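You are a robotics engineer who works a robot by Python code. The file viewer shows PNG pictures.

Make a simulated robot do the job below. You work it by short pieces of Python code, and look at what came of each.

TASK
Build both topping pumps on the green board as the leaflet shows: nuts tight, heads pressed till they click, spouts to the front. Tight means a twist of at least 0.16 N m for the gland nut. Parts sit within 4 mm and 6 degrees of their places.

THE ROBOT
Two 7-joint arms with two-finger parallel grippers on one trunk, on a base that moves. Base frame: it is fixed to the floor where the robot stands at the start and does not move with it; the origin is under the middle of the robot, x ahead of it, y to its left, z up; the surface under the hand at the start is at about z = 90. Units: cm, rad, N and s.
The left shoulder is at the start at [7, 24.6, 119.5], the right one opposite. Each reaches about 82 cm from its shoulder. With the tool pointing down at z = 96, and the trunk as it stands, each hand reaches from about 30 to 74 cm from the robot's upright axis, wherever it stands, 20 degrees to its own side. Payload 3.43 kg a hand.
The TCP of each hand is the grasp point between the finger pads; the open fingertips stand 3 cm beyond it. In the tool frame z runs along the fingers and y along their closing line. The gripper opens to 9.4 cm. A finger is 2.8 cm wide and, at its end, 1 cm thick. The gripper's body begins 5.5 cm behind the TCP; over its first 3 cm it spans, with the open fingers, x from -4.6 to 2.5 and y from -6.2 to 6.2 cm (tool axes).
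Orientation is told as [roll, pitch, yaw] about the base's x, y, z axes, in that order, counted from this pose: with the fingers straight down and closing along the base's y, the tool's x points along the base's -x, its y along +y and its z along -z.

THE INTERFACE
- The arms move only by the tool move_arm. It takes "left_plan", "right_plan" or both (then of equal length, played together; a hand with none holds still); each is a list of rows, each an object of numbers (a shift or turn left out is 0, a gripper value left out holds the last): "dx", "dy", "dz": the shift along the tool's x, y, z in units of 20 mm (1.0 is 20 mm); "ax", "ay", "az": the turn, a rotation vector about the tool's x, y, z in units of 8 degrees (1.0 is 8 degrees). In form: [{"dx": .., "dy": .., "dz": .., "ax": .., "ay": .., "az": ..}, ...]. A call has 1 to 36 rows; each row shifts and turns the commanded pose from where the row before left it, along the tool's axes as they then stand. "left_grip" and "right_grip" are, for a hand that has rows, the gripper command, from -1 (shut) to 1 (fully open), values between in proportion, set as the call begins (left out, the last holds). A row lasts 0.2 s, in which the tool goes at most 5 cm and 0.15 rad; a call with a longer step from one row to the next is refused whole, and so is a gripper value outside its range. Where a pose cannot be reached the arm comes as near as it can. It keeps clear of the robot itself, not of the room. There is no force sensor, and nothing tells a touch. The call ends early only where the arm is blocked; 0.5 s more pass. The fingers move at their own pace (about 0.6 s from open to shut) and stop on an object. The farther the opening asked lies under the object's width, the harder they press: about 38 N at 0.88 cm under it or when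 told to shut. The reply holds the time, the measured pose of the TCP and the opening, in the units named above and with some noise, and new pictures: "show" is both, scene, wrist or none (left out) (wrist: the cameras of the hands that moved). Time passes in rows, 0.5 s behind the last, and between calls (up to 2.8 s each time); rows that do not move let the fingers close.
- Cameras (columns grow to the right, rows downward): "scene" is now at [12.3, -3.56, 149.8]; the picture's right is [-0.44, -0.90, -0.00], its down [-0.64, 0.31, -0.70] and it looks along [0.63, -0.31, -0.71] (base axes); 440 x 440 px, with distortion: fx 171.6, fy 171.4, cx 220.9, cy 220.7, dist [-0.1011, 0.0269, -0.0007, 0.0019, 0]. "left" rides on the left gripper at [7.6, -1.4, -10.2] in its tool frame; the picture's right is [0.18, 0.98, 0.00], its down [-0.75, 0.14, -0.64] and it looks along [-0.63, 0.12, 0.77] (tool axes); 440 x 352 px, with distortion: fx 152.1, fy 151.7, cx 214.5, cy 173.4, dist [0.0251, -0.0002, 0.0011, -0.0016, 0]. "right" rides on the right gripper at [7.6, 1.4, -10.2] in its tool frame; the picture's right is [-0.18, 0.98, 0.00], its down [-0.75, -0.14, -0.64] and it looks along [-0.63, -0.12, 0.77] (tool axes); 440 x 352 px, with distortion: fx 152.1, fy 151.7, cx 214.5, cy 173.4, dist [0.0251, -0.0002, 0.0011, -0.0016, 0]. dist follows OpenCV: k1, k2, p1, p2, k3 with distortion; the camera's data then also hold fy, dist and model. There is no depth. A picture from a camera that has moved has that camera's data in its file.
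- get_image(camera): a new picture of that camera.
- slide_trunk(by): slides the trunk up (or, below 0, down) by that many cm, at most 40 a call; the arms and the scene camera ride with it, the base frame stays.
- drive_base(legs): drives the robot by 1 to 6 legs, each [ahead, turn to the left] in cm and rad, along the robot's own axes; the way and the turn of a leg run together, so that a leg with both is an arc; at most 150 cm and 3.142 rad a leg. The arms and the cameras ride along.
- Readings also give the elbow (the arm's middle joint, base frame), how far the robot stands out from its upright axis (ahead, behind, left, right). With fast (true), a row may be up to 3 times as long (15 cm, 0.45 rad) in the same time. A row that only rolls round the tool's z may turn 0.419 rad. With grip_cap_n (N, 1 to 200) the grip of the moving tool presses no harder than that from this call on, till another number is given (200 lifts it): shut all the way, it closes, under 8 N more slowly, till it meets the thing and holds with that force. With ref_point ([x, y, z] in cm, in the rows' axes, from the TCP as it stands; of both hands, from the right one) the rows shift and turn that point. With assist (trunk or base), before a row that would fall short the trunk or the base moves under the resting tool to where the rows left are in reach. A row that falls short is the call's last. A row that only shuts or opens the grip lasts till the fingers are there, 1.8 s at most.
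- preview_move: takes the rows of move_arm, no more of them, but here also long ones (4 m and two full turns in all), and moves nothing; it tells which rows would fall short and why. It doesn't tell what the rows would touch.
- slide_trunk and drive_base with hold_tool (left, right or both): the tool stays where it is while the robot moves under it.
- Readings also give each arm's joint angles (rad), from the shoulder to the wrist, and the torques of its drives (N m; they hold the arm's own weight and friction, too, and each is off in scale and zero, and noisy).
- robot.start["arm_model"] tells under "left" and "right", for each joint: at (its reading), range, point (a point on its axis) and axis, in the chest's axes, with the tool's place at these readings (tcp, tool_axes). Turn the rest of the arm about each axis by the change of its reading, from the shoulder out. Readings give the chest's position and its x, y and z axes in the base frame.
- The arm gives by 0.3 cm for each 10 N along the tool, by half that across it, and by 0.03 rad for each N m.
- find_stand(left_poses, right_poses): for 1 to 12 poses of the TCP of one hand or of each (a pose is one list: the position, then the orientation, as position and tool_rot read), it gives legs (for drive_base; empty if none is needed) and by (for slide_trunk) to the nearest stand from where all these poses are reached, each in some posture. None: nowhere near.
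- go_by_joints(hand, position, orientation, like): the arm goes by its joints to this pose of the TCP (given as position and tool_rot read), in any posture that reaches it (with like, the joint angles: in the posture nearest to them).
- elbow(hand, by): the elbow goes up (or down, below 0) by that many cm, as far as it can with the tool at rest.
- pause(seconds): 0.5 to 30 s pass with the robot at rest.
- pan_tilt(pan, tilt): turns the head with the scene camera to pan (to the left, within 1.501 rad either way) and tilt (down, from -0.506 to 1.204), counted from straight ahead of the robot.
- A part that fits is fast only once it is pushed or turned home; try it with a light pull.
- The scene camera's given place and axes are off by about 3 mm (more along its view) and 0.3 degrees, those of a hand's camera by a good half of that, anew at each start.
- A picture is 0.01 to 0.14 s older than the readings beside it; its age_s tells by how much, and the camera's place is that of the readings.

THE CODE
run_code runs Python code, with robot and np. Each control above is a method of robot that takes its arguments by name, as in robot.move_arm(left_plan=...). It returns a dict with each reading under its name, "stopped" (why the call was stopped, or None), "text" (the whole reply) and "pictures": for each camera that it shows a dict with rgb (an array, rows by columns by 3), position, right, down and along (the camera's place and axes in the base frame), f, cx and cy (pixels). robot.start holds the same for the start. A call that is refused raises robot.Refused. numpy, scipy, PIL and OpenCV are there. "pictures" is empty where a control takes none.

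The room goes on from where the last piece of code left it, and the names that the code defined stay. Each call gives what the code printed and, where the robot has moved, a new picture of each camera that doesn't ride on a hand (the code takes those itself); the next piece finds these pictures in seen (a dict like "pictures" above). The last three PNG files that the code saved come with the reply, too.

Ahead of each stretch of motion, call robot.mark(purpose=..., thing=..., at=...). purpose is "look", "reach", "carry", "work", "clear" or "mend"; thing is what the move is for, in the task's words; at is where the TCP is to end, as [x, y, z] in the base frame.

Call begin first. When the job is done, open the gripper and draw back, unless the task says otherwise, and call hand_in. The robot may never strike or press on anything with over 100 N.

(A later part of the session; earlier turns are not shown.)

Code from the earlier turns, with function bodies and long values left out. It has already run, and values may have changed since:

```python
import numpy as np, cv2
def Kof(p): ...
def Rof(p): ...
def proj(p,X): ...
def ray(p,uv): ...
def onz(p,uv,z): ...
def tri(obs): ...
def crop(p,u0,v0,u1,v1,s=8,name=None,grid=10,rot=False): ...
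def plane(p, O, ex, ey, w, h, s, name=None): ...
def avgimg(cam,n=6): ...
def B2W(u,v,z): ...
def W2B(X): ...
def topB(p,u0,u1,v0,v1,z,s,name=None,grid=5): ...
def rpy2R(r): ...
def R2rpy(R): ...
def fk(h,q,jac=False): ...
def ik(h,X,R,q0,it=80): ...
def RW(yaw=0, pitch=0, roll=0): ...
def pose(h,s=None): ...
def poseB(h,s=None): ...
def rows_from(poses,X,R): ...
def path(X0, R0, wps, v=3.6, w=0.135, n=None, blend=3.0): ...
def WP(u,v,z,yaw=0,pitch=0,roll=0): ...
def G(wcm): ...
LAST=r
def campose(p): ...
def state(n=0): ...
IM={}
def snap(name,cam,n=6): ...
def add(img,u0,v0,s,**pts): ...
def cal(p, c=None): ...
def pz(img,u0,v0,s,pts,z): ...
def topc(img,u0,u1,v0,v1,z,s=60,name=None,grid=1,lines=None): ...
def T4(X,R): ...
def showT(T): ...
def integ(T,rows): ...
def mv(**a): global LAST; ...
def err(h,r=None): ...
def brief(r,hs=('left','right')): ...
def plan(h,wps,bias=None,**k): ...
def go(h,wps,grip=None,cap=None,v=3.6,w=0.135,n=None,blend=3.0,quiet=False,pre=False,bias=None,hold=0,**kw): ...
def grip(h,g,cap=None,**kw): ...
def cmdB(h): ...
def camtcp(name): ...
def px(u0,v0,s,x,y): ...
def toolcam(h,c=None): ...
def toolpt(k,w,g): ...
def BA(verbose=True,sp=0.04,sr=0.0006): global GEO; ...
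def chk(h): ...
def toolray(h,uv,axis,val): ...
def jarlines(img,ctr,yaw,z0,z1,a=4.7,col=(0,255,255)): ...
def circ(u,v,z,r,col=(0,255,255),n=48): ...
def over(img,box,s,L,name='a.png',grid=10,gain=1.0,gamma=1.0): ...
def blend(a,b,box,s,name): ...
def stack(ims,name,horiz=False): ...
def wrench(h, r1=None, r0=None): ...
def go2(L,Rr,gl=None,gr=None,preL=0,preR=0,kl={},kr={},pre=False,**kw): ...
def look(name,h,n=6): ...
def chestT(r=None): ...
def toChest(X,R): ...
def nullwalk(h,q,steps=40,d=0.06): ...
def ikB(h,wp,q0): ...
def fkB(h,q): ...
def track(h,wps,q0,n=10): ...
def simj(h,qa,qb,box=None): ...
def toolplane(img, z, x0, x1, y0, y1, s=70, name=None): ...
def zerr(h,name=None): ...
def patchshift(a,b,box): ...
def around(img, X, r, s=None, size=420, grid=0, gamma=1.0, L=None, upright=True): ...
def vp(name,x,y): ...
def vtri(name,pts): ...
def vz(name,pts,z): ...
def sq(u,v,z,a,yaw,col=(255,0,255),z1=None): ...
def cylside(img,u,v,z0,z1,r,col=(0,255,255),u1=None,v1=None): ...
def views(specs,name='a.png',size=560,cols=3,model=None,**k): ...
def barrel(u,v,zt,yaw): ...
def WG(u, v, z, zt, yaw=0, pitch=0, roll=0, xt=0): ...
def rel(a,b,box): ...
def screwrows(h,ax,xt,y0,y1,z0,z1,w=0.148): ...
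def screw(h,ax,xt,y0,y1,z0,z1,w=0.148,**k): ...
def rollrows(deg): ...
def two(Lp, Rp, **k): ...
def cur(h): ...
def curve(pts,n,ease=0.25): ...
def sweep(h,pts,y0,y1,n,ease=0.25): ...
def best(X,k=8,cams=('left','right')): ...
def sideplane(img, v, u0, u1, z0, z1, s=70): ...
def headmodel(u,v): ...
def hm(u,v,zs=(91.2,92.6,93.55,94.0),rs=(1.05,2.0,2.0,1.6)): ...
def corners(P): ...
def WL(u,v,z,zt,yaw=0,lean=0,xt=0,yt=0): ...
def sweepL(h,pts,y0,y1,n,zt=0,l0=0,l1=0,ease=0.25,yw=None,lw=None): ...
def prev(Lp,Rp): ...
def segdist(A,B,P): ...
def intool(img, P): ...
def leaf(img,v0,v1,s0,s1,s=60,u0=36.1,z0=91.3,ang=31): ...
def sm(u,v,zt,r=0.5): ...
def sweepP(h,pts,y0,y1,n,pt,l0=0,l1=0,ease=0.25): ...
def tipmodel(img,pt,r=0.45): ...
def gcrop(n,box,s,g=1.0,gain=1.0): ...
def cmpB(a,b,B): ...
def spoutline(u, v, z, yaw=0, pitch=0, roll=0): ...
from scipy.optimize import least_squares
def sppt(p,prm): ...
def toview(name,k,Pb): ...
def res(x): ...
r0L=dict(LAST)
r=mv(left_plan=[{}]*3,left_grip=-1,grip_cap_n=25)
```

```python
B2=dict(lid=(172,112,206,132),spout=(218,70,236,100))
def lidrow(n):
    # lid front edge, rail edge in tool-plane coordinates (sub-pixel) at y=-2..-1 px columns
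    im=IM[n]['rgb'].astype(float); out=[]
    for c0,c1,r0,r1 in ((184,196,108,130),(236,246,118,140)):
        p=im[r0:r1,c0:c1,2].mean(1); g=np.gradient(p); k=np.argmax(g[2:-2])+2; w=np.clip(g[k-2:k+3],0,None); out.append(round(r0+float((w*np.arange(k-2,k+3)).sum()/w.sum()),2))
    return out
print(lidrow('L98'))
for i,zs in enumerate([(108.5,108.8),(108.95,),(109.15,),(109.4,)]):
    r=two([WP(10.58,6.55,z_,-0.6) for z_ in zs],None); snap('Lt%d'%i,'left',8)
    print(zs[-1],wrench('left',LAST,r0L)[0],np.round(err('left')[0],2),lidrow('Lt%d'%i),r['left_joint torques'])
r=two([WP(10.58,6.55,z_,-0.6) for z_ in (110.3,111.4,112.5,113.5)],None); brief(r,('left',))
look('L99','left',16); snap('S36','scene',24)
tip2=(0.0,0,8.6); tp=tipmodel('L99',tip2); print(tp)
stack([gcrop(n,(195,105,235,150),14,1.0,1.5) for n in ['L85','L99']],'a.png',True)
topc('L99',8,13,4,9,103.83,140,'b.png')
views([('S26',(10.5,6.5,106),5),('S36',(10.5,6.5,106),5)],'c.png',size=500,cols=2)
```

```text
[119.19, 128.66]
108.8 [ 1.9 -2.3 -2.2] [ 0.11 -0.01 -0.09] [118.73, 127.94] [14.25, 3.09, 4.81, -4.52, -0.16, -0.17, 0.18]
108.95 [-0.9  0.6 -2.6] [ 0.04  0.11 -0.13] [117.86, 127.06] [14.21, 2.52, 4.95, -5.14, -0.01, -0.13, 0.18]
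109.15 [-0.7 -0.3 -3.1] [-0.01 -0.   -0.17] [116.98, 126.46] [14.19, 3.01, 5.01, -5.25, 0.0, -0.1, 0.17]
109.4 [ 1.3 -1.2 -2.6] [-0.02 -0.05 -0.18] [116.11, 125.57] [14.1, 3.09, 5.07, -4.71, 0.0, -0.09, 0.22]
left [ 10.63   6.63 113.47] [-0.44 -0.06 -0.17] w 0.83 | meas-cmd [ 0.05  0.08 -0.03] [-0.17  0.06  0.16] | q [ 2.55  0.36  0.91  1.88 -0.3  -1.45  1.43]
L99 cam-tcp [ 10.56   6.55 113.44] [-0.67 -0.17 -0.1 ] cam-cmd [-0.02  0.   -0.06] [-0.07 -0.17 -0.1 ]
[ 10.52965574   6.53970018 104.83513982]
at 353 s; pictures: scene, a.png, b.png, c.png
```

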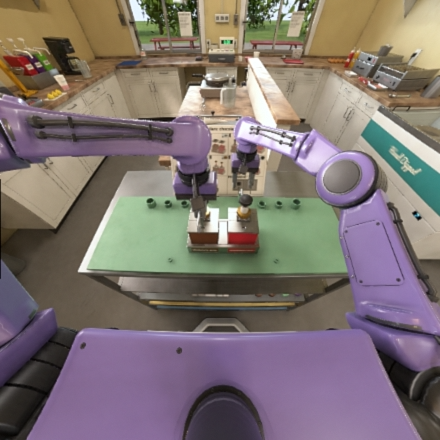

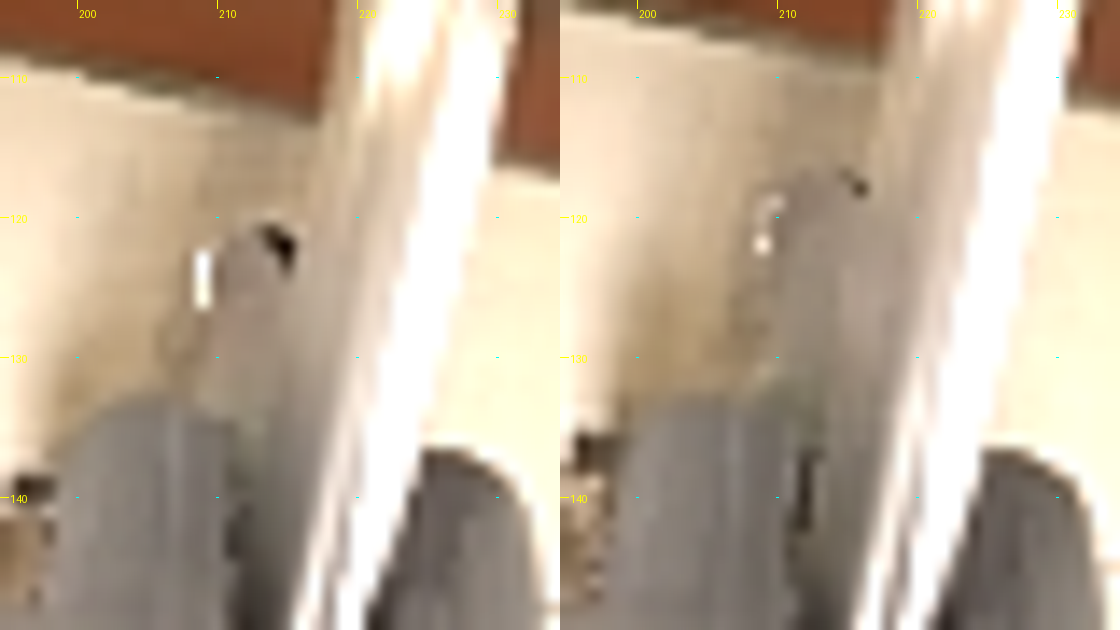

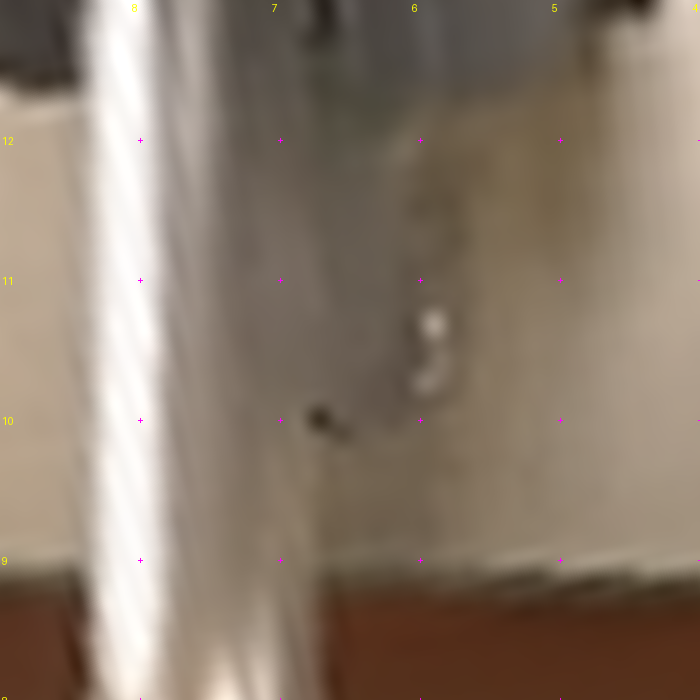

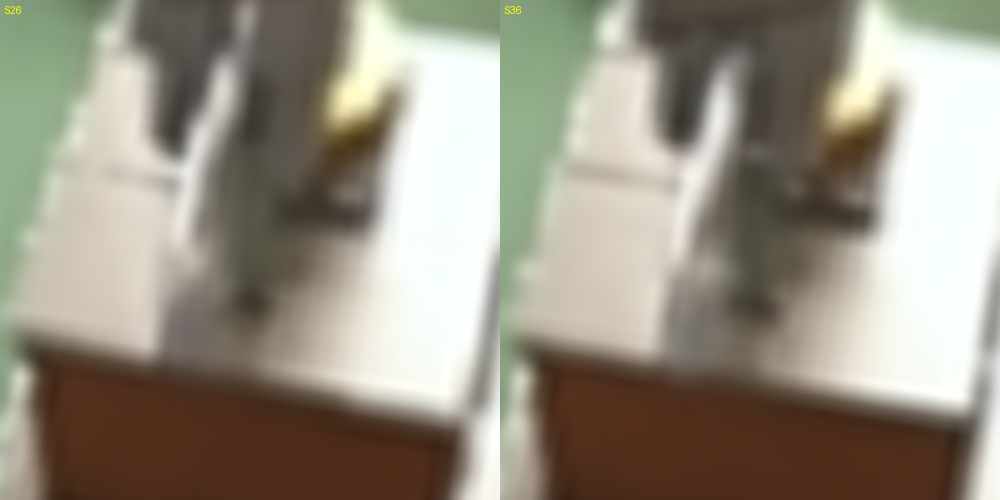

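```python
r=two([WP(10.56,6.54,z_,-0.6) for z_ in (113.0,112.5,112.0,111.6)],None); r1=dict(LAST); print(np.round(err('left')[0],2),wrench('left',LAST,r0L)[0])
if err('left')[0][2]<0.25:
    robot.mark(purpose='work',thing='spout for the chocolate pump',at=list(map(float,WP(10.56,6.54,108.6)[0])))
    for i,zs in enumerate([(110.9,110.2,109.6,109.15),(108.8,),(108.5,108.2),(107.9,107.6),(107.35,)]):
        r=two([WP(10.56,6.54,z_,-0.6) for z_ in zs],None); snap('Lp%d'%i,'left',8)
        f=wrench('left',LAST,r0L)[0]
        print(zs[-1],f,np.round(err('left')[0],2),lidrow('Lp%d'%i),r['left_joint torques'],r['stopped'])
        if r['stopped'] or f[2]>38: break
look('L100','left',12)
stack([toolplane(n,2.6,0,7.5,-2,2,90) for n in ['L98','L100']],'b.png',True)
```

```text
[ 0.15  0.11 -0.03] [-1.9  1.9  0.2]
109.15 [ 0.9  0.2 -1.4] [ 0.09  0.1  -0.13] [116.59, 125.78] [13.3, 3.0, 5.27, -4.6, -0.15, -0.06, 0.23] None
108.8 [-2.1  2.  -0.1] [ 0.14  0.06 -0.15] [118.88, 128.01] [13.31, 2.16, 4.78, -5.02, -0.15, 0.04, 0.14] None
108.2 [ 2.5  1.6 11.4] [0.07 0.   0.45] [119.01, 128.39] [9.43, 0.16, 2.74, -1.23, 0.31, 0.24, 0.22] None
107.6 [-0.4  4.5 25.9] [ 0.04 -0.01  1.04] [119.03, 128.44] [3.95, -1.78, 0.25, 1.04, 0.24, 0.67, 0.14] None
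107.35 [ 0.6  5.  30.9] [ 0.04 -0.03  1.29] [119.08, 128.45] [2.18, -2.59, -0.47, 2.37, 0.23, 0.77, 0.14] None
L100 cam-tcp [ 10.55   6.46 108.66] [-0.52  0.26 -0.03] cam-cmd [-0.01 -0.08  1.31] [ 0.08  0.26 -0.03]
at 358 s; pictures: scene, b.png
```

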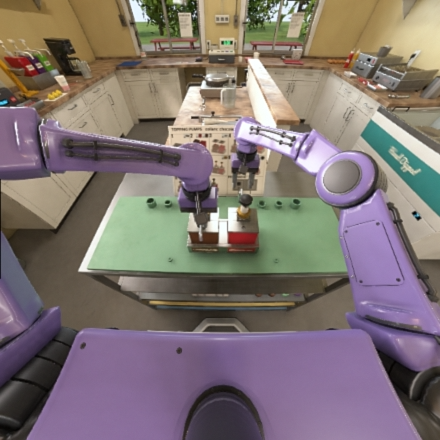

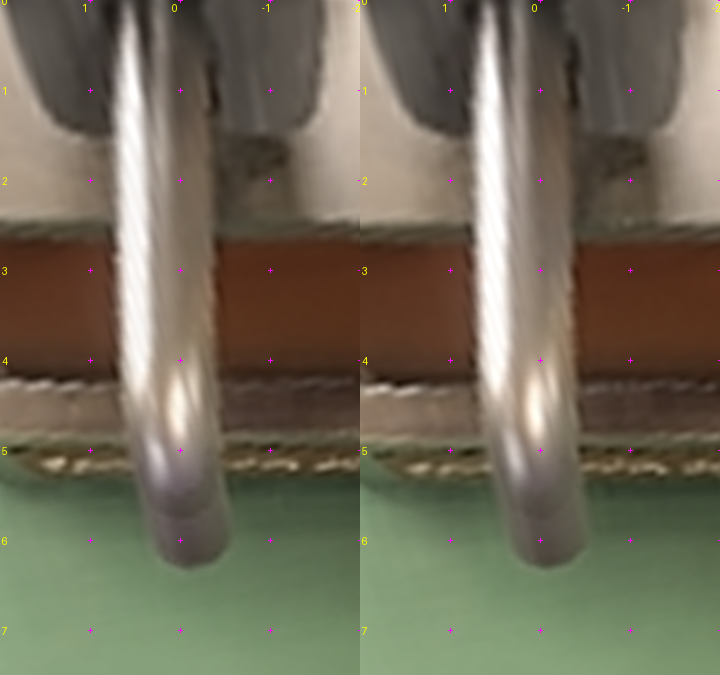

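```python
r=two([WP(10.56,6.54,z_,-0.6) for z_ in (107.9,108.4,108.8,109.0,109.15)],None); snap('Lq','left',8)
print(wrench('left',LAST,r0L)[0],np.round(err('left')[0],2),lidrow('Lq'),r['left_joint torques'])
stack([gcrop(n,(165,70,265,170),5,1.0,1.2) for n in ['Lp4','Lq','Lt2']],'a.png',True)
```

```text
[-1.  -0.8 -3.2] [-0.03  0.03 -0.15] [118.01, 127.4] [14.19, 3.16, 4.88, -5.32, -0.05, -0.16, 0.13]
at 359 s; pictures: scene, a.png
```

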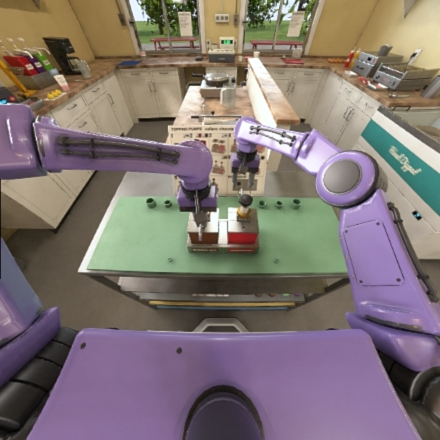

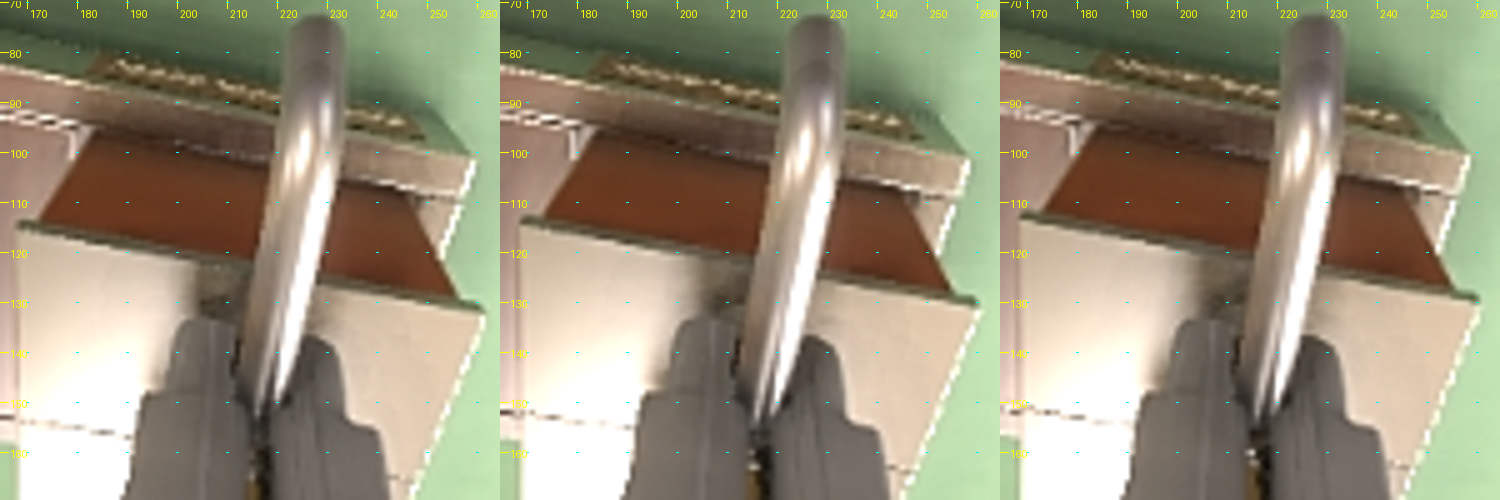

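```python
import cv2
snap('Lq','left',24); snap('S37','scene',32)
def project(c,Xw):
    d=np.atleast_2d(Xw)-c['position']; z=d@c['along']; x=d@c['right']/z; y=d@c['down']/z
    k=c['dist']; r2=x*x+y*y; f=1+k[0]*r2+k[1]*r2*r2
    return np.c_[c['f']*(x*f+2*k[2]*x*y+k[3]*(r2+2*x*x))+c['cx'],c.get('fy',c['f'])*(y*f+k[2]*(r2+2*y*y)+2*k[3]*x*y)+c['cy']]
def planemotion(a,b,regs):
    # photometric fit of the shift (du,dv,dz) of level patches relative to the camera between two pictures
    c=cal(a); A=cv2.GaussianBlur(IM[a]['rgb'].astype('float32'),(0,0),0.9); Bm=cv2.GaussianBlur(IM[b]['rgb'].astype('float32'),(0,0),0.9)
    P=np.concatenate([np.array([B2W(u,v,z) for u in np.arange(u0,u1,.08) for v in np.arange(v0,v1,.08)]) for u0,u1,v0,v1,z in regs])
    from scipy.ndimage import map_coordinates as mc
    def samp(I,uv): return np.stack([mc(I[...,k],[uv[:,1],uv[:,0]],order=1) for k in range(3)],1)
    ia=samp(A,project(c,P)); eu=B2W(1,0,0)-B2W(0,0,0); ev=B2W(0,1,0)-B2W(0,0,0)
    def rs(x):
        ib=samp(Bm,project(c,P+x[0]*eu+x[1]*ev+np.array([0,0,x[2]]))); return (ib*x[3]-ia).ravel()
    s=least_squares(rs,[0,0,-0.1,1],diff_step=None,x_scale=[.1,.1,.1,.1],loss='soft_l1',f_scale=8,jac='3-point')
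    return np.round(s.x,3)
lid=[(8.3,9.6,1.0,4.0,103.83),(8.3,9.6,9.5,12.0,103.83),(9.6,14,1.0,2.3,103.83),(9.6,12,10.8,12.0,103.83)]
rail=[(7.0,9.0,-12,2,94.2),(7.0,9.0,11.5,14,94.2)]
for b in ['Lp1','Lq','Lt0','Lt1','Lt2','Lp0']:
    print(b,'lid',planemotion('Lp2',b,lid),'rail',planemotion('Lp2',b,rail))
views([(n,(9,6.5,103),7) for n in ['S35','S37']],'b.png',size=600,cols=2)
topc('Lq',4,16,-12,16,103.83,45,'a.png')
```

```text
Lp1 lid [ 0.019 -0.012 -0.073  1.028] rail [ 0.048 -0.058 -0.037  1.031]
Lq lid [ 0.044 -0.006 -0.363  1.026] rail [ 0.088 -0.03  -0.353  1.024]
Lt0 lid [-0.005 -0.    -0.049  1.013] rail [ 0.026 -0.019 -0.055  1.002]
Lt1 lid [-0.023 -0.006 -0.218  1.004] rail [ 0.043  0.014 -0.396  0.998]
Lt2 lid [-0.033 -0.015 -0.426  1.024] rail [ 0.017 -0.019 -0.529  1.016]
Lp0 lid [-0.054 -0.01  -0.496  1.002] rail [-0.011 -0.014 -0.579  0.994]
at 359 s; pictures: b.png, a.png
```

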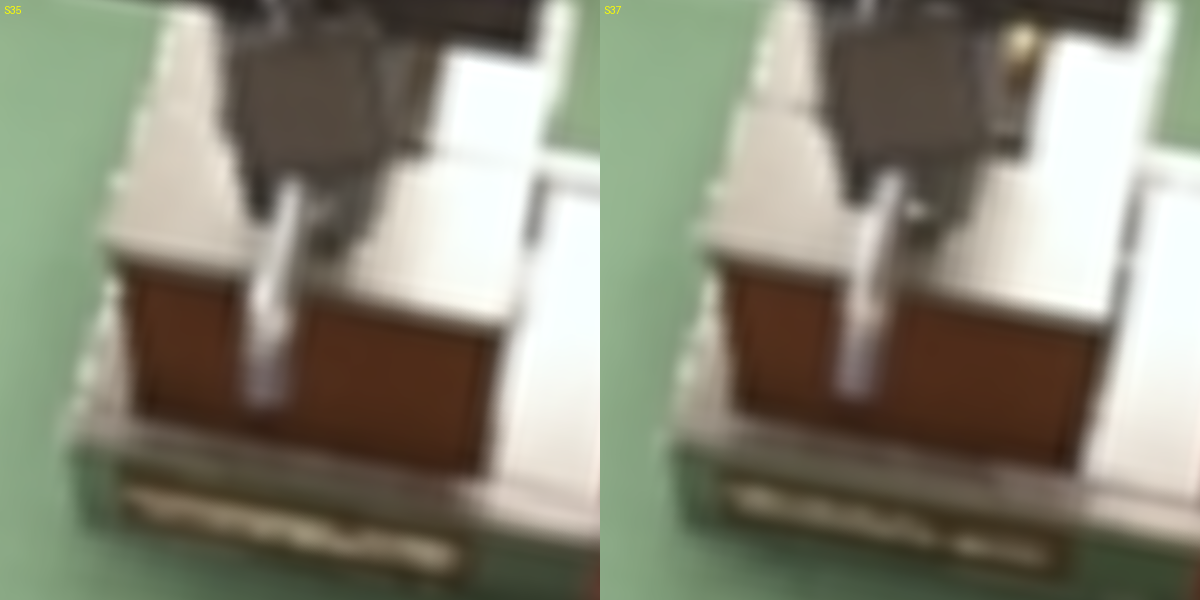

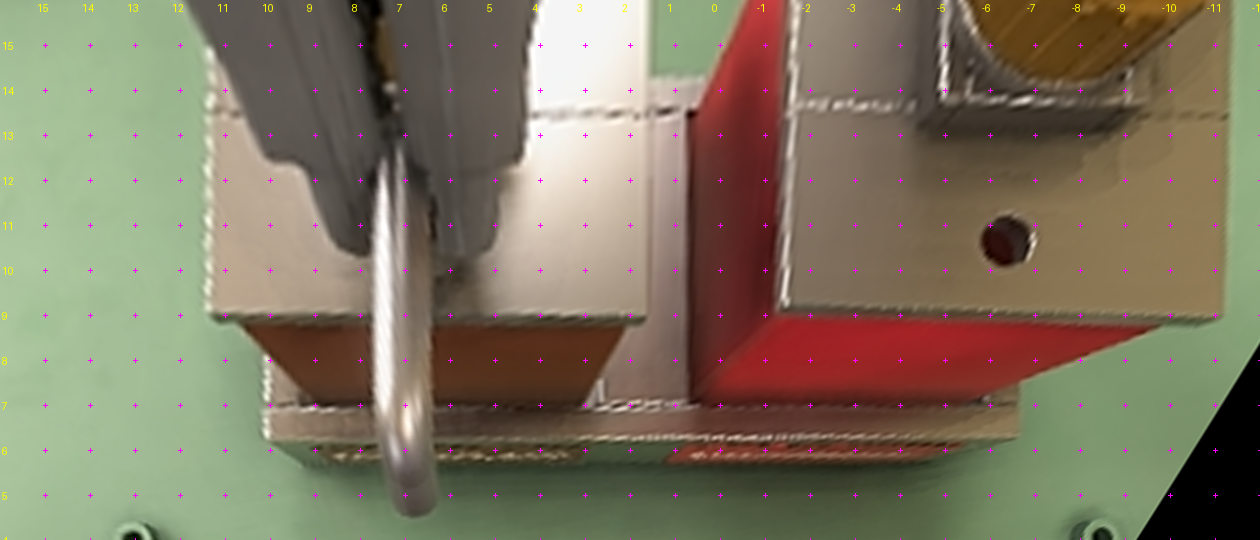

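```python
robot.mark(purpose='carry',thing='spout for the chocolate pump',at=list(map(float,WP(10.78,6.54,108.6)[0])))
r=two([WP(10.68,6.54,109.05,-0.6),WP(10.8,6.54,108.95,-0.6)],None); snap('Lr0','left',16)
print(wrench('left',LAST,r0L)[0],np.round(err('left')[0],2),r['left_joint torques'])
print('lid',planemotion('Lp2','Lr0',lid),'rail',planemotion('Lp2','Lr0',rail))
rlid=[(8.3,9.8,-11.5,-1.0,103.88),(9.8,13,-2.2,-1.0,103.88),(9.8,11.5,-7.3,-5.5,103.88)]
print('other lid',planemotion('Lp2','Lr0',rlid),planemotion('Lp2','Lq',rlid), 'spout',patchshift('Lp2','Lr0',(218,68,238,90)))
```

```text
[-4.5  2.1  0.3] [-0.11 -0.12 -0.06] [13.4, 2.3, 4.4, -5.74, -0.45, 0.08, 0.15]
lid [-0.062  0.006 -0.325  1.042] rail [-0.006  0.003 -0.438  1.032]
other lid [-0.066  0.025 -0.325  1.033] [ 0.074  0.032 -0.419  1.024] spout (array([ 0.24, -0.07], dtype=float32), 0.929)
at 360 s; pictures: scene
```

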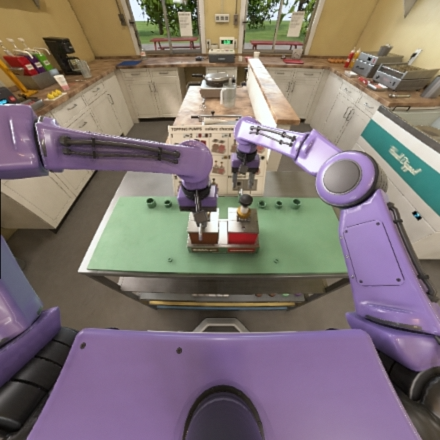

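```python
r=two([WP(10.8,6.54,108.7,-0.6),WP(10.8,6.54,108.45,-0.6)],None); snap('Lr1','left',16)
print(wrench('left',LAST,r0L)[0],np.round(err('left')[0],2),r['left_joint torques'])
print('lid',planemotion('Lp2','Lr1',lid),'other lid',planemotion('Lp2','Lr1',rlid),'spout',patchshift('Lp2','Lr1',(218,68,238,90)))
robot.mark(purpose='clear',thing='spout for the chocolate pump',at=list(map(float,WP(10.7,6.54,113)[0])))
r=mv(left_plan=[{},{},{}],left_grip=G(1.25)); snap('Lr2','left',16)
print(r['left_gripper_width'],wrench('left',LAST,r0L)[0],np.round(err('left')[0],2),r['left_joint torques'])
print('lid',planemotion('Lp2','Lr2',lid),'other lid',planemotion('Lp2','Lr2',rlid),'spout',patchshift('Lp2','Lr2',(218,68,238,90)))
stack([gcrop(n,(175,60,255,170),7,1.0,1.2) for n in ['Lp2','Lr1','Lr2']],'a.png',True)
```

```text
[-0.2  0.4  4.2] [0.01 0.08 0.25] [12.67, 1.62, 3.76, -3.96, -0.27, 0.27, 0.22]
lid [-0.087  0.016  0.054  1.038] other lid [-0.141  0.005 -0.036  1.026] spout (array([ 0.21, -0.11], dtype=float32), 0.921)
1.26 [-2.2  0.5  4. ] [0.03 0.07 0.25] [11.82, 2.25, 3.68, -4.36, -0.33, 0.09, 0.18]
lid [-0.105  0.034  0.057  1.019] other lid [-0.172  0.025 -0.036  1.009] spout (array([ 0.4 , -0.26], dtype=float32), 0.74)
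at 361 s; pictures: scene, a.png
```

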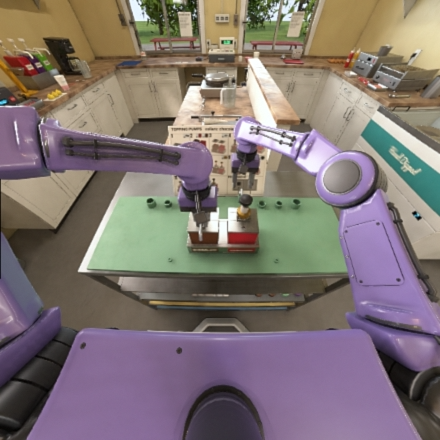

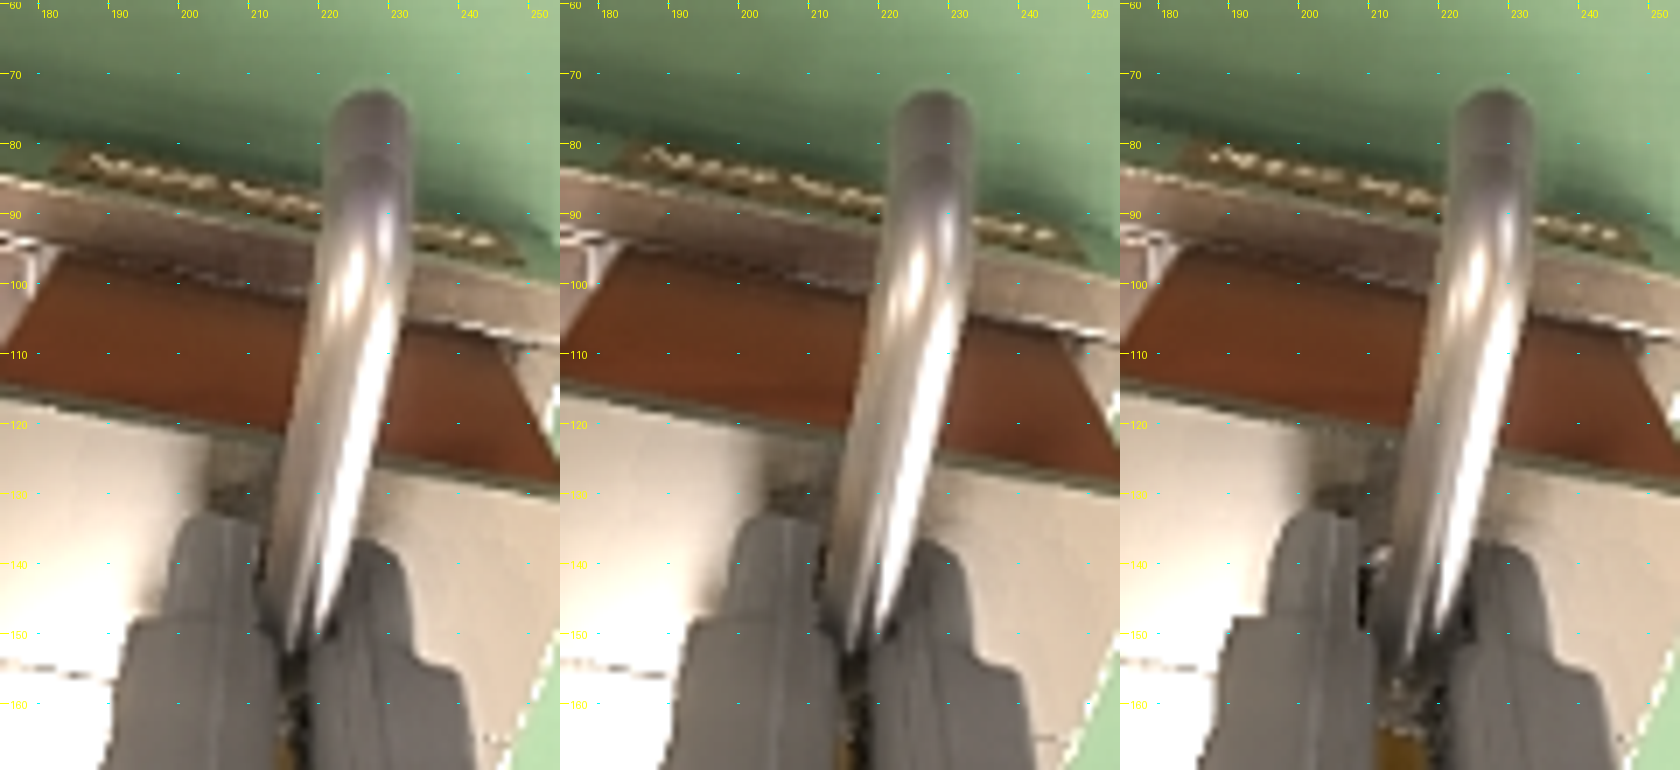

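```python
r=two([WP(10.8,6.54,z_,-0.6) for z_ in (108.6,108.72,108.84,108.96,109.1,109.3)],None); look('L101','left',16)
print('lid',planemotion('Lp2','L101',lid),'spout',patchshift('Lp2','L101',(218,68,238,90)))
snap('S38','scene',24); look('L102','left',16); print('spout',patchshift('L101','L102',(214,62,238,90)))
stack([gcrop(n,(175,60,255,170),7,1.0,1.2) for n in ['Lr2','L101','L102']],'a.png',True)
views([('Lr2',(7.5,6.5,106.5),4.5),('L102',(7.5,6.5,106.5),4.5),('S38',(7.5,6.5,106),5)],'b.png',size=560,cols=3,model=lambda i:spoutline(10.62,6.57,103.87,-0.5))
```

```text
L101 cam-tcp [ 10.76   6.55 109.16] [-0.59 -0.19 -0.14] cam-cmd [-0.04  0.01 -0.14] [ 0.01 -0.19 -0.14]
lid [-0.151  0.023 -0.507  1.017] spout None
L102 cam-tcp [ 10.76   6.55 109.16] [-0.59 -0.19 -0.14] cam-cmd [-0.04  0.01 -0.14] [ 0.01 -0.19 -0.14]
spout (array([ 0.01, -0.  ], dtype=float32), 1.0)
at 363 s; pictures: scene, a.png, b.png
```

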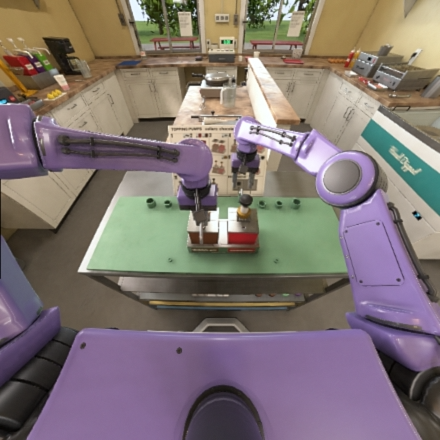

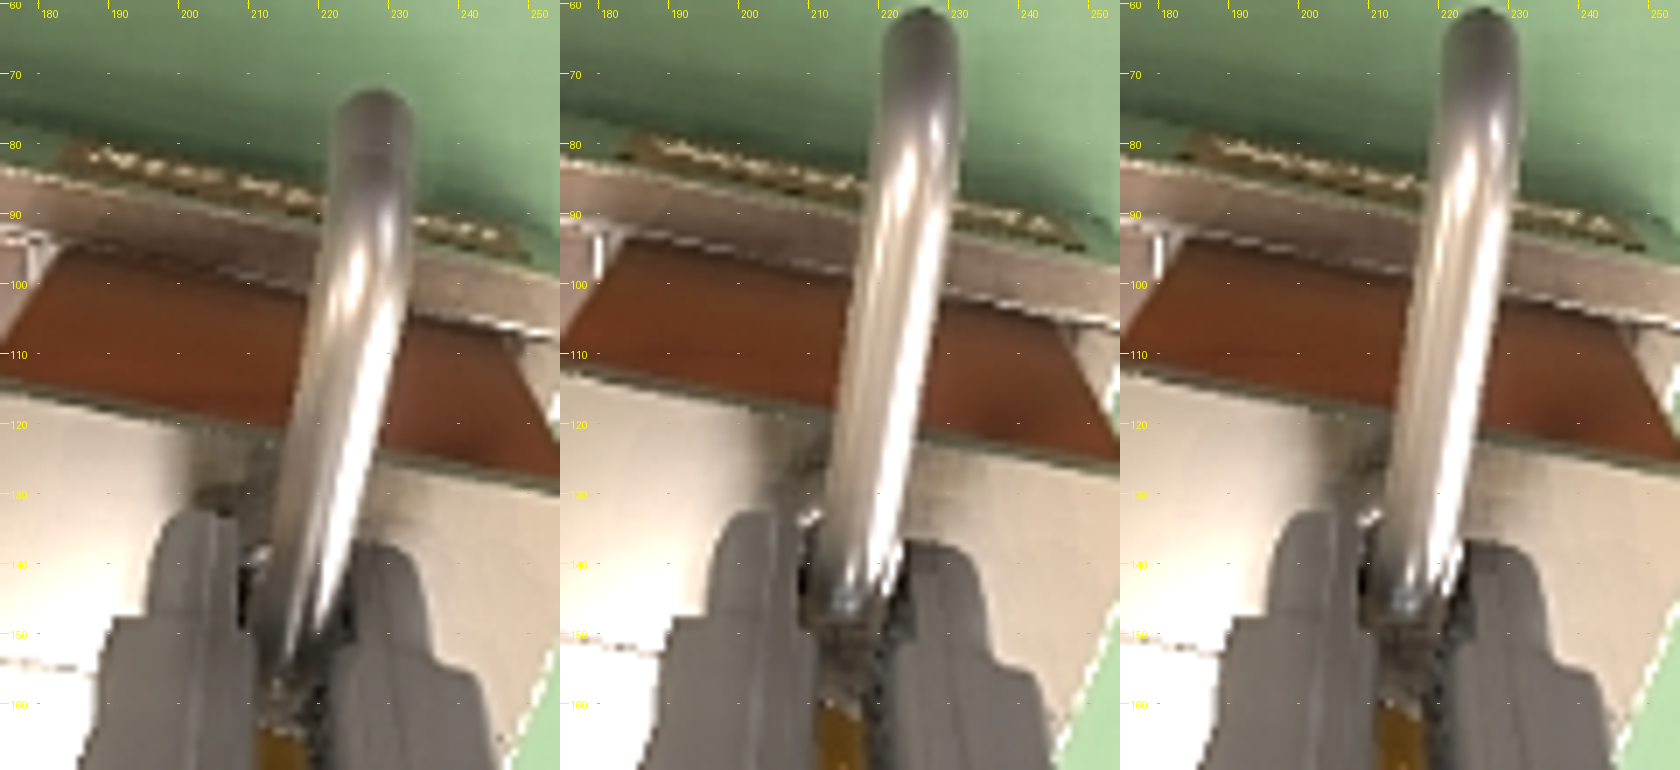

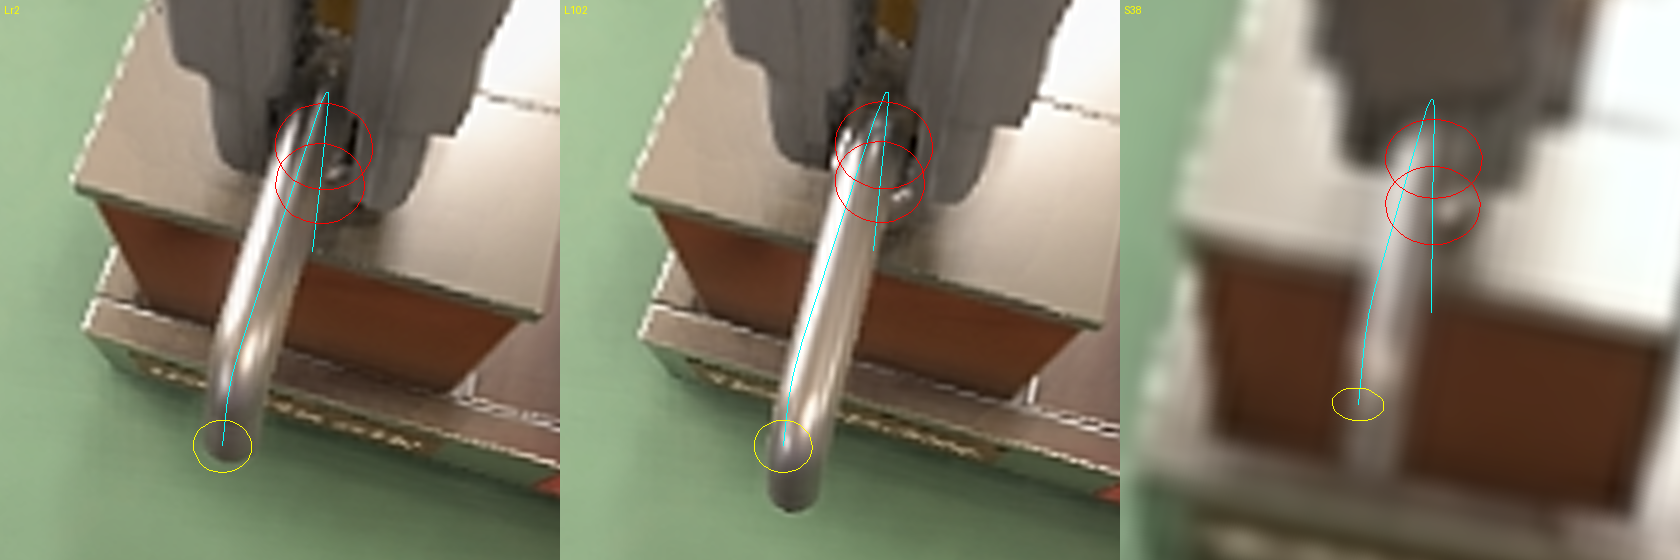

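```python
robot.mark(purpose='clear',thing='spout for the chocolate pump',at=list(map(float,WP(10,19,110.5)[0])))
Lp=[cur('left')]+sweepL('left',[(10.6,6.54,111.2),(10.3,7.4,112.8),(10,13,112.6),(10,19,110.5)],-0.6,0,9)
for P in Lp: print(np.round(W2B(P[0]),1),end=' ')
r=two(Lp,None,left_grip=G(3.0)); brief(r,('left',))
look('L103','left',24); snap('S39','scene',32)
sideplane('L103',6.55,3,19,100,115,80).save('a.png')
views([('L103',(8,6.5,106),5)],'b.png',size=900,cols=1)
```

```text
[ 10.8   6.5 109.3] [ 10.7   6.5 110.7] [ 10.4   6.9 112.3] [ 10.2   8.1 112.8] [ 10.1  10.2 112.7] [ 10.   12.6 112.6] [ 10.   14.6 112.3] [ 10.   16.3 111.8] [ 10.   17.8 111.1] [ 10.   19.  110.5] left [  9.95  18.97 110.29] [-0.15 -0.06 -0.23] w 3.01 | meas-cmd [-0.05 -0.03 -0.21] [-0.23  0.06 -0.15] | q [ 2.65  0.72  0.69  2.09 -0.49 -1.46  1.31]
L103 cam-tcp [ 10.06  18.95 110.48] [-0.05 -0.03 -0.14] cam-cmd [ 0.06 -0.05 -0.02] [-0.05 -0.03 -0.14]
at 366 s; pictures: scene, a.png, b.png
```

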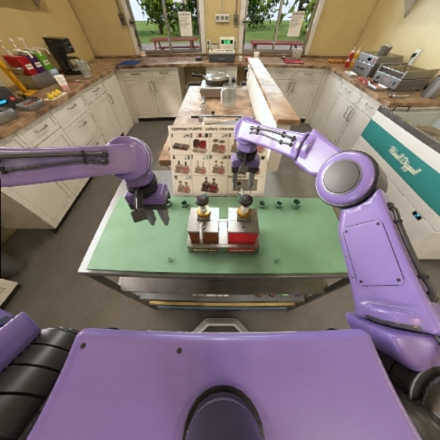

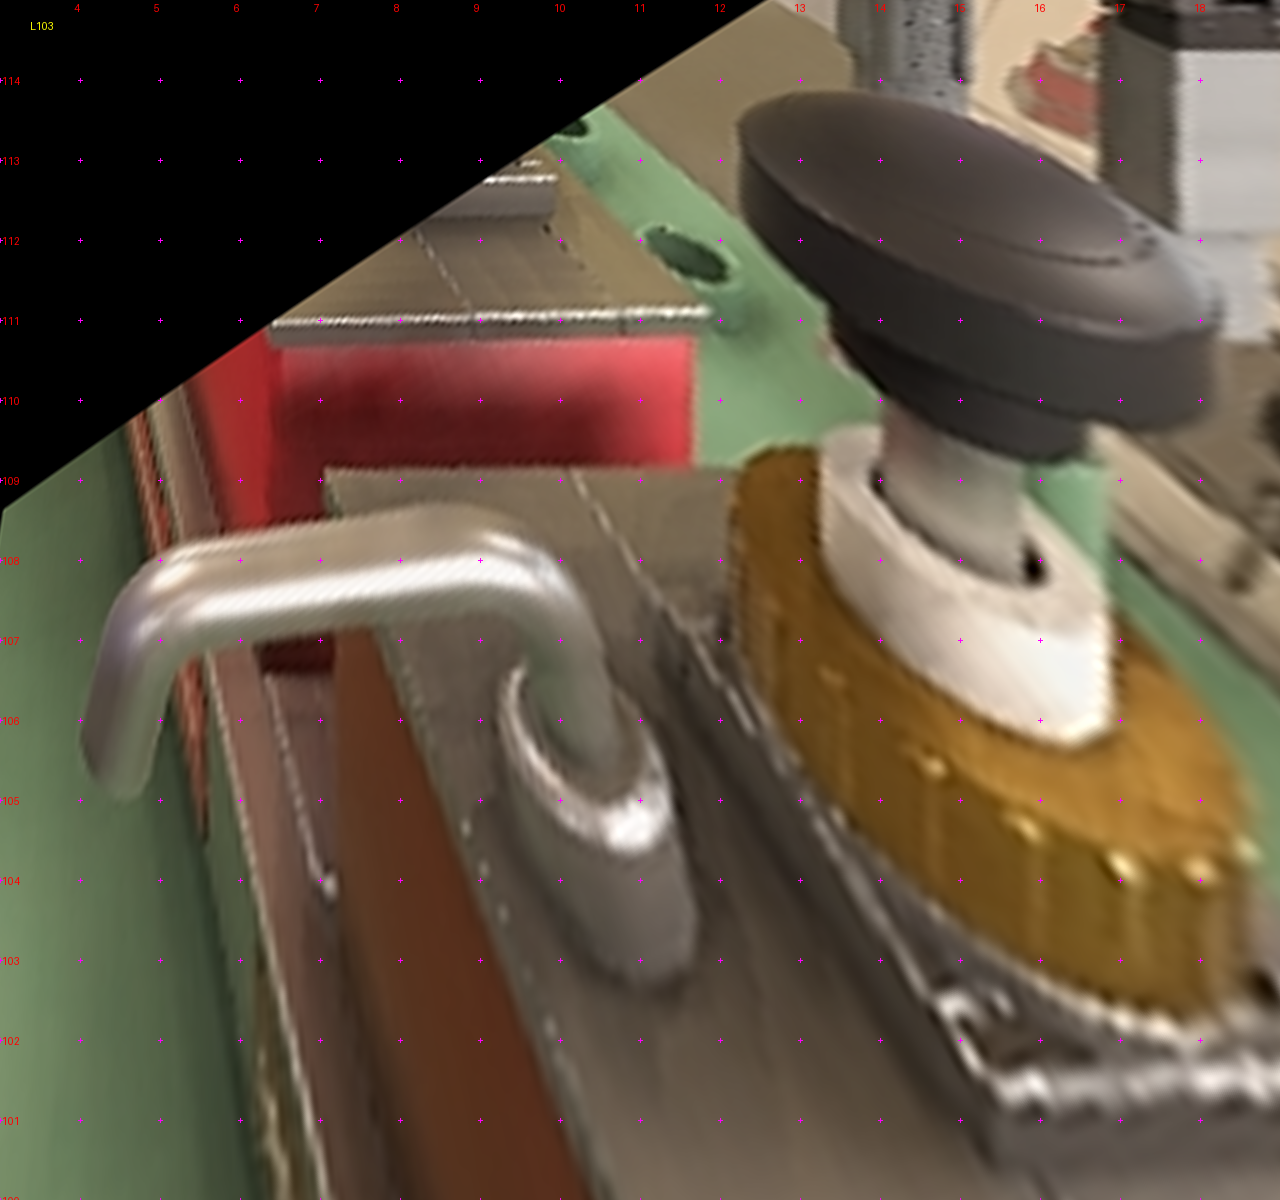

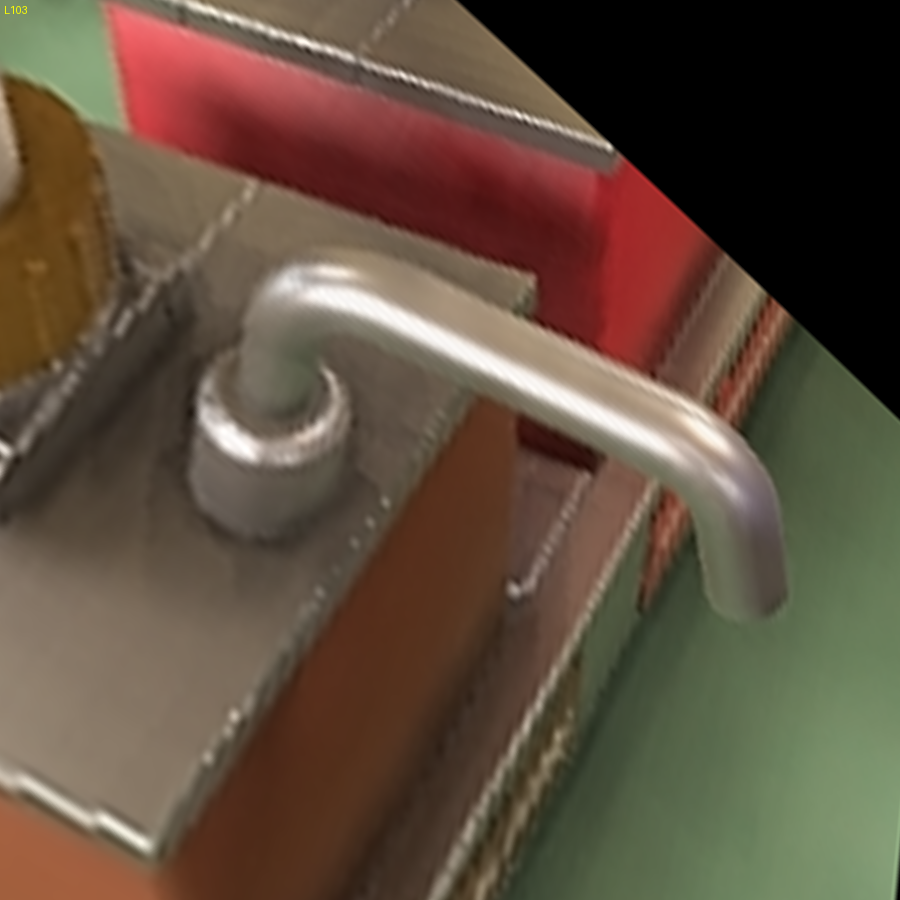

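```python
robot.mark(purpose='reach',thing='spout for the strawberry pump',at=list(map(float,WP(32.5,-7.56,100.4)[0])))
Rp=sweepP('right',[(33.0,-7.56,97.25)],0,-1,6,(-0.4,0,3.2),0,2.1)
r=two(None,Rp,right_grip=G(2.6)); brief(r,('right',))
look('R75','right',12)
stack([topc('R75',26,36,-12,-3,99.45,70),topc('R75',26,36,-12,-3,97.1,70)],'a.png',True)
print(tipmodel('R75',(-0.4,0,3.2)),tipmodel('R75',(0,0,3)),tipmodel('R75',(0,0,1)))
views([('R75',(30.3,-7.35,98),4.5),('R74',(30.3,-7.35,98),4.5),('L103',(30.3,-7.35,98),6)],'b.png',size=560,cols=3,model=lambda i:spoutline(33.08,-7.33,95.43,-1.2,2.1))
```

```text
right [ 32.49  -7.5  100.51] [-1.18  1.95 -0.04] w 2.63 | meas-cmd [0.01 0.05 0.08] [ 0.    0.15 -0.19] | q [ 1.98 -0.    0.61  0.92 -0.22 -1.4   0.95]
R75 cam-tcp [ 32.37  -7.4  100.42] [-1.09  1.8  -0.01] cam-cmd [-0.11  0.15 -0.01] [-0.09 -0.3   0.03]
[32.87083853 -7.40479393 97.2379752 ] [32.46481248 -7.3971348  97.42528294] [32.40184419 -7.39668257 99.4242914 ]
at 367 s; pictures: scene, a.png, b.png
```

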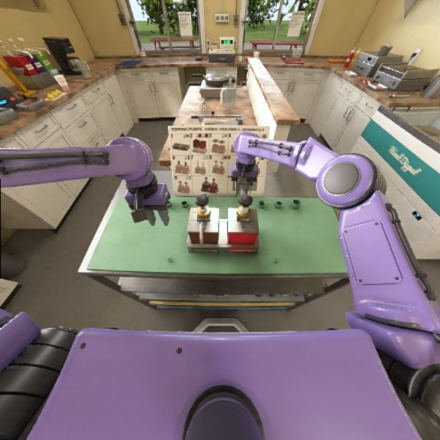

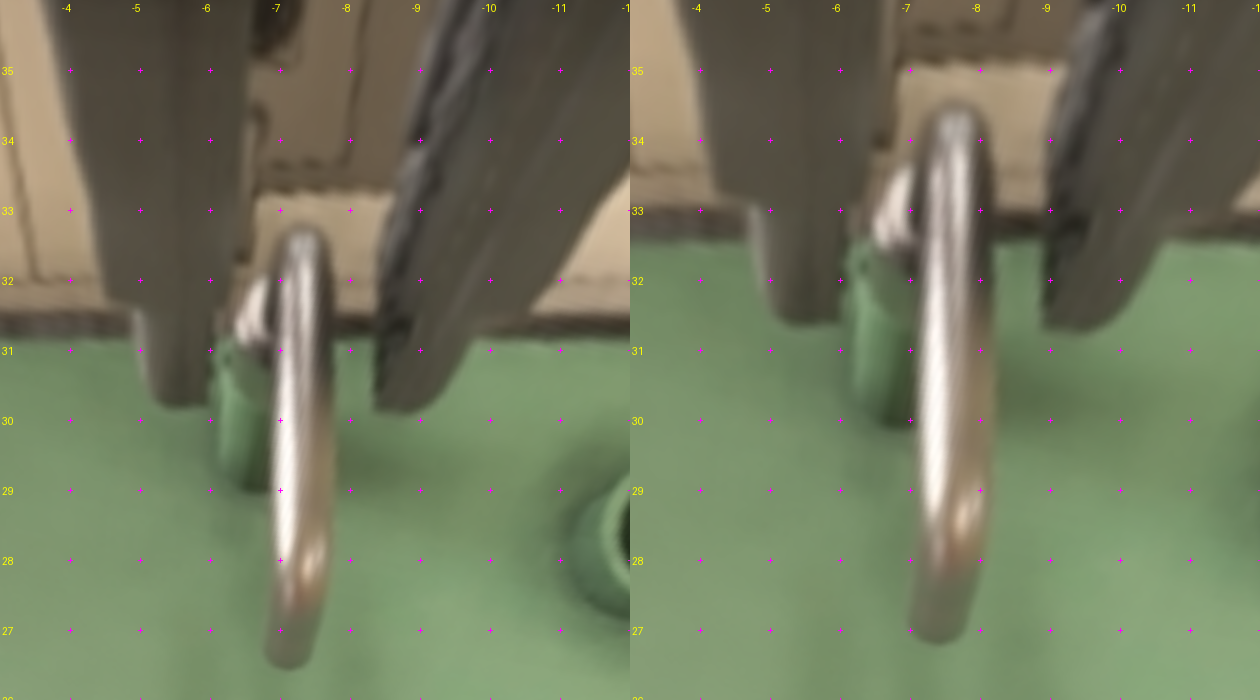

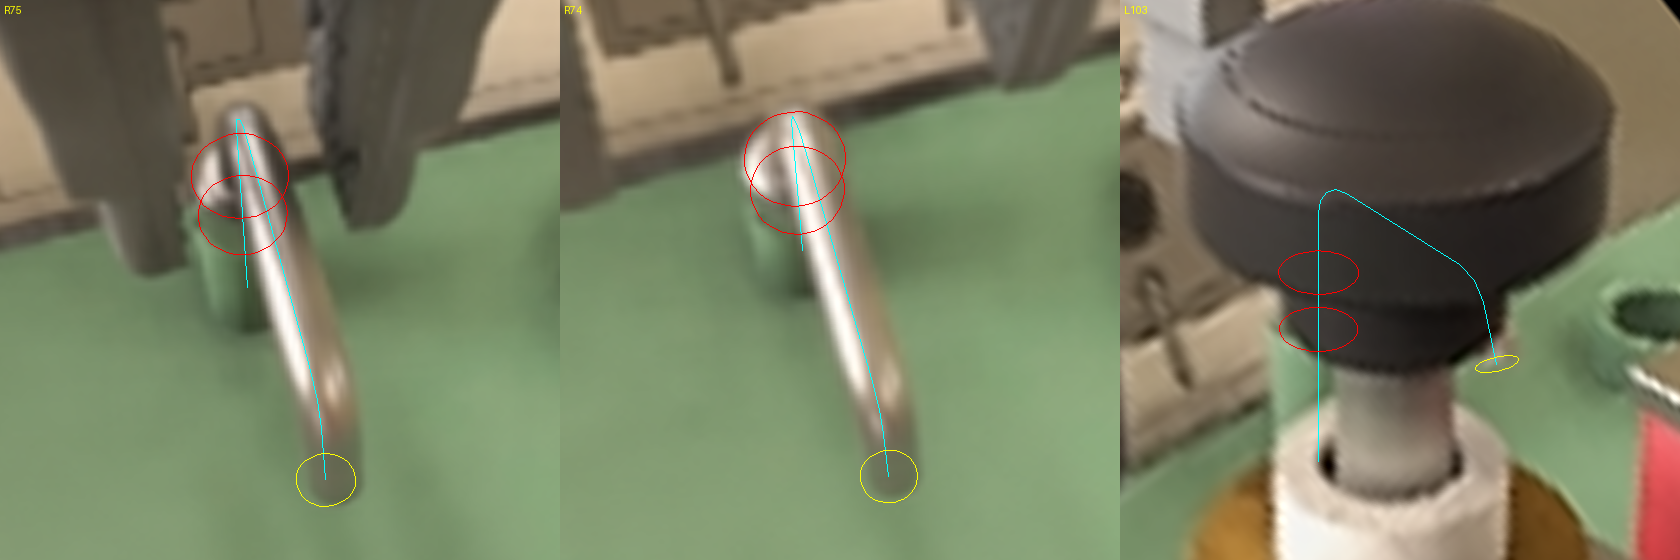

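```python
tipR=intool('R75',(33.22,-7.37,91.6)); baseR=intool('R75',(33.08,-7.37,95.43)); print(tipR,baseR)
r=mv(right_plan=[{},{},{},{},{}],right_grip=-1,grip_cap_n=25); brief(r,('right',))
look('R76','right',12)
if 0.5<r['right_gripper_width']<1.1:
    robot.mark(purpose='carry',thing='spout for the strawberry pump',at=list(map(float,WP(10.0,-6.4,108.9)[0])))
    r=two(None,sweepP('right',[(32.92,-7.56,103.0)],-1,-1,6,(-0.4,0,3.2),2.1,0.0)); brief(r,('right',))
look('R77','right',16); look('L104','left',16)
tipR=(tipR[0],0,tipR[2]); tp=tipmodel('R77',tipR); tb=tipmodel('R77',(baseR[0],0,baseR[2])); print(tp,tb)
views([('R77',(33.1,-7.37,96.8),2.2),('L104',(33.1,-7.37,99),6)],'a.png',size=700,cols=2,model=lambda i:circ(tp[0],tp[1],tp[2],0.42)+cylside(i,tp[0],tp[1],tp[2],tb[2],0.48)+circ(33.08,-7.35,95.4,0.95,(255,255,0)))
stack([crop(IM[n],170,60,260,200,6) for n in ['R75','R76','R77']],'b.png',True)
```

```text
[-0.57076387  0.03932817  8.84616522] [-0.55143756  0.0380935   5.01365625]
right [ 32.49  -7.46 100.49] [-1.13  2.12  0.07] w 0.83 | meas-cmd [0.01 0.09 0.06] [ 0.11 -0.02 -0.12] | q [ 1.99 -0.    0.61  0.92 -0.22 -1.39  0.95]
R76 cam-tcp [ 32.41  -7.36 100.38] [-1.16  2.    0.13] cam-cmd [-0.07  0.19 -0.05] [-0.16 -0.1   0.17]
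right [ 32.65  -7.32 106.  ] [-1.01 -0.    0.  ] w 0.83 | meas-cmd [ 0.13  0.23 -0.2 ] [ 0.    0.   -0.01] | q [ 2.04 -0.02  0.64  0.84 -0.1  -1.59  0.99]
R77 cam-tcp [ 32.32  -7.24 106.12] [-1.03 -0.03  0.12] cam-cmd [-0.2   0.31 -0.08] [-0.03 -0.03  0.12]
L104 cam-tcp [ 10.03  18.98 110.39] [-0.04 -0.18 -0.08] cam-cmd [ 0.03 -0.02 -0.11] [-0.04 -0.18 -0.08]
[32.88191546 -7.23189317 97.2757209 ] [ 32.86483049  -7.23988266 101.10823219]
at 371 s; pictures: scene, a.png, b.png
```

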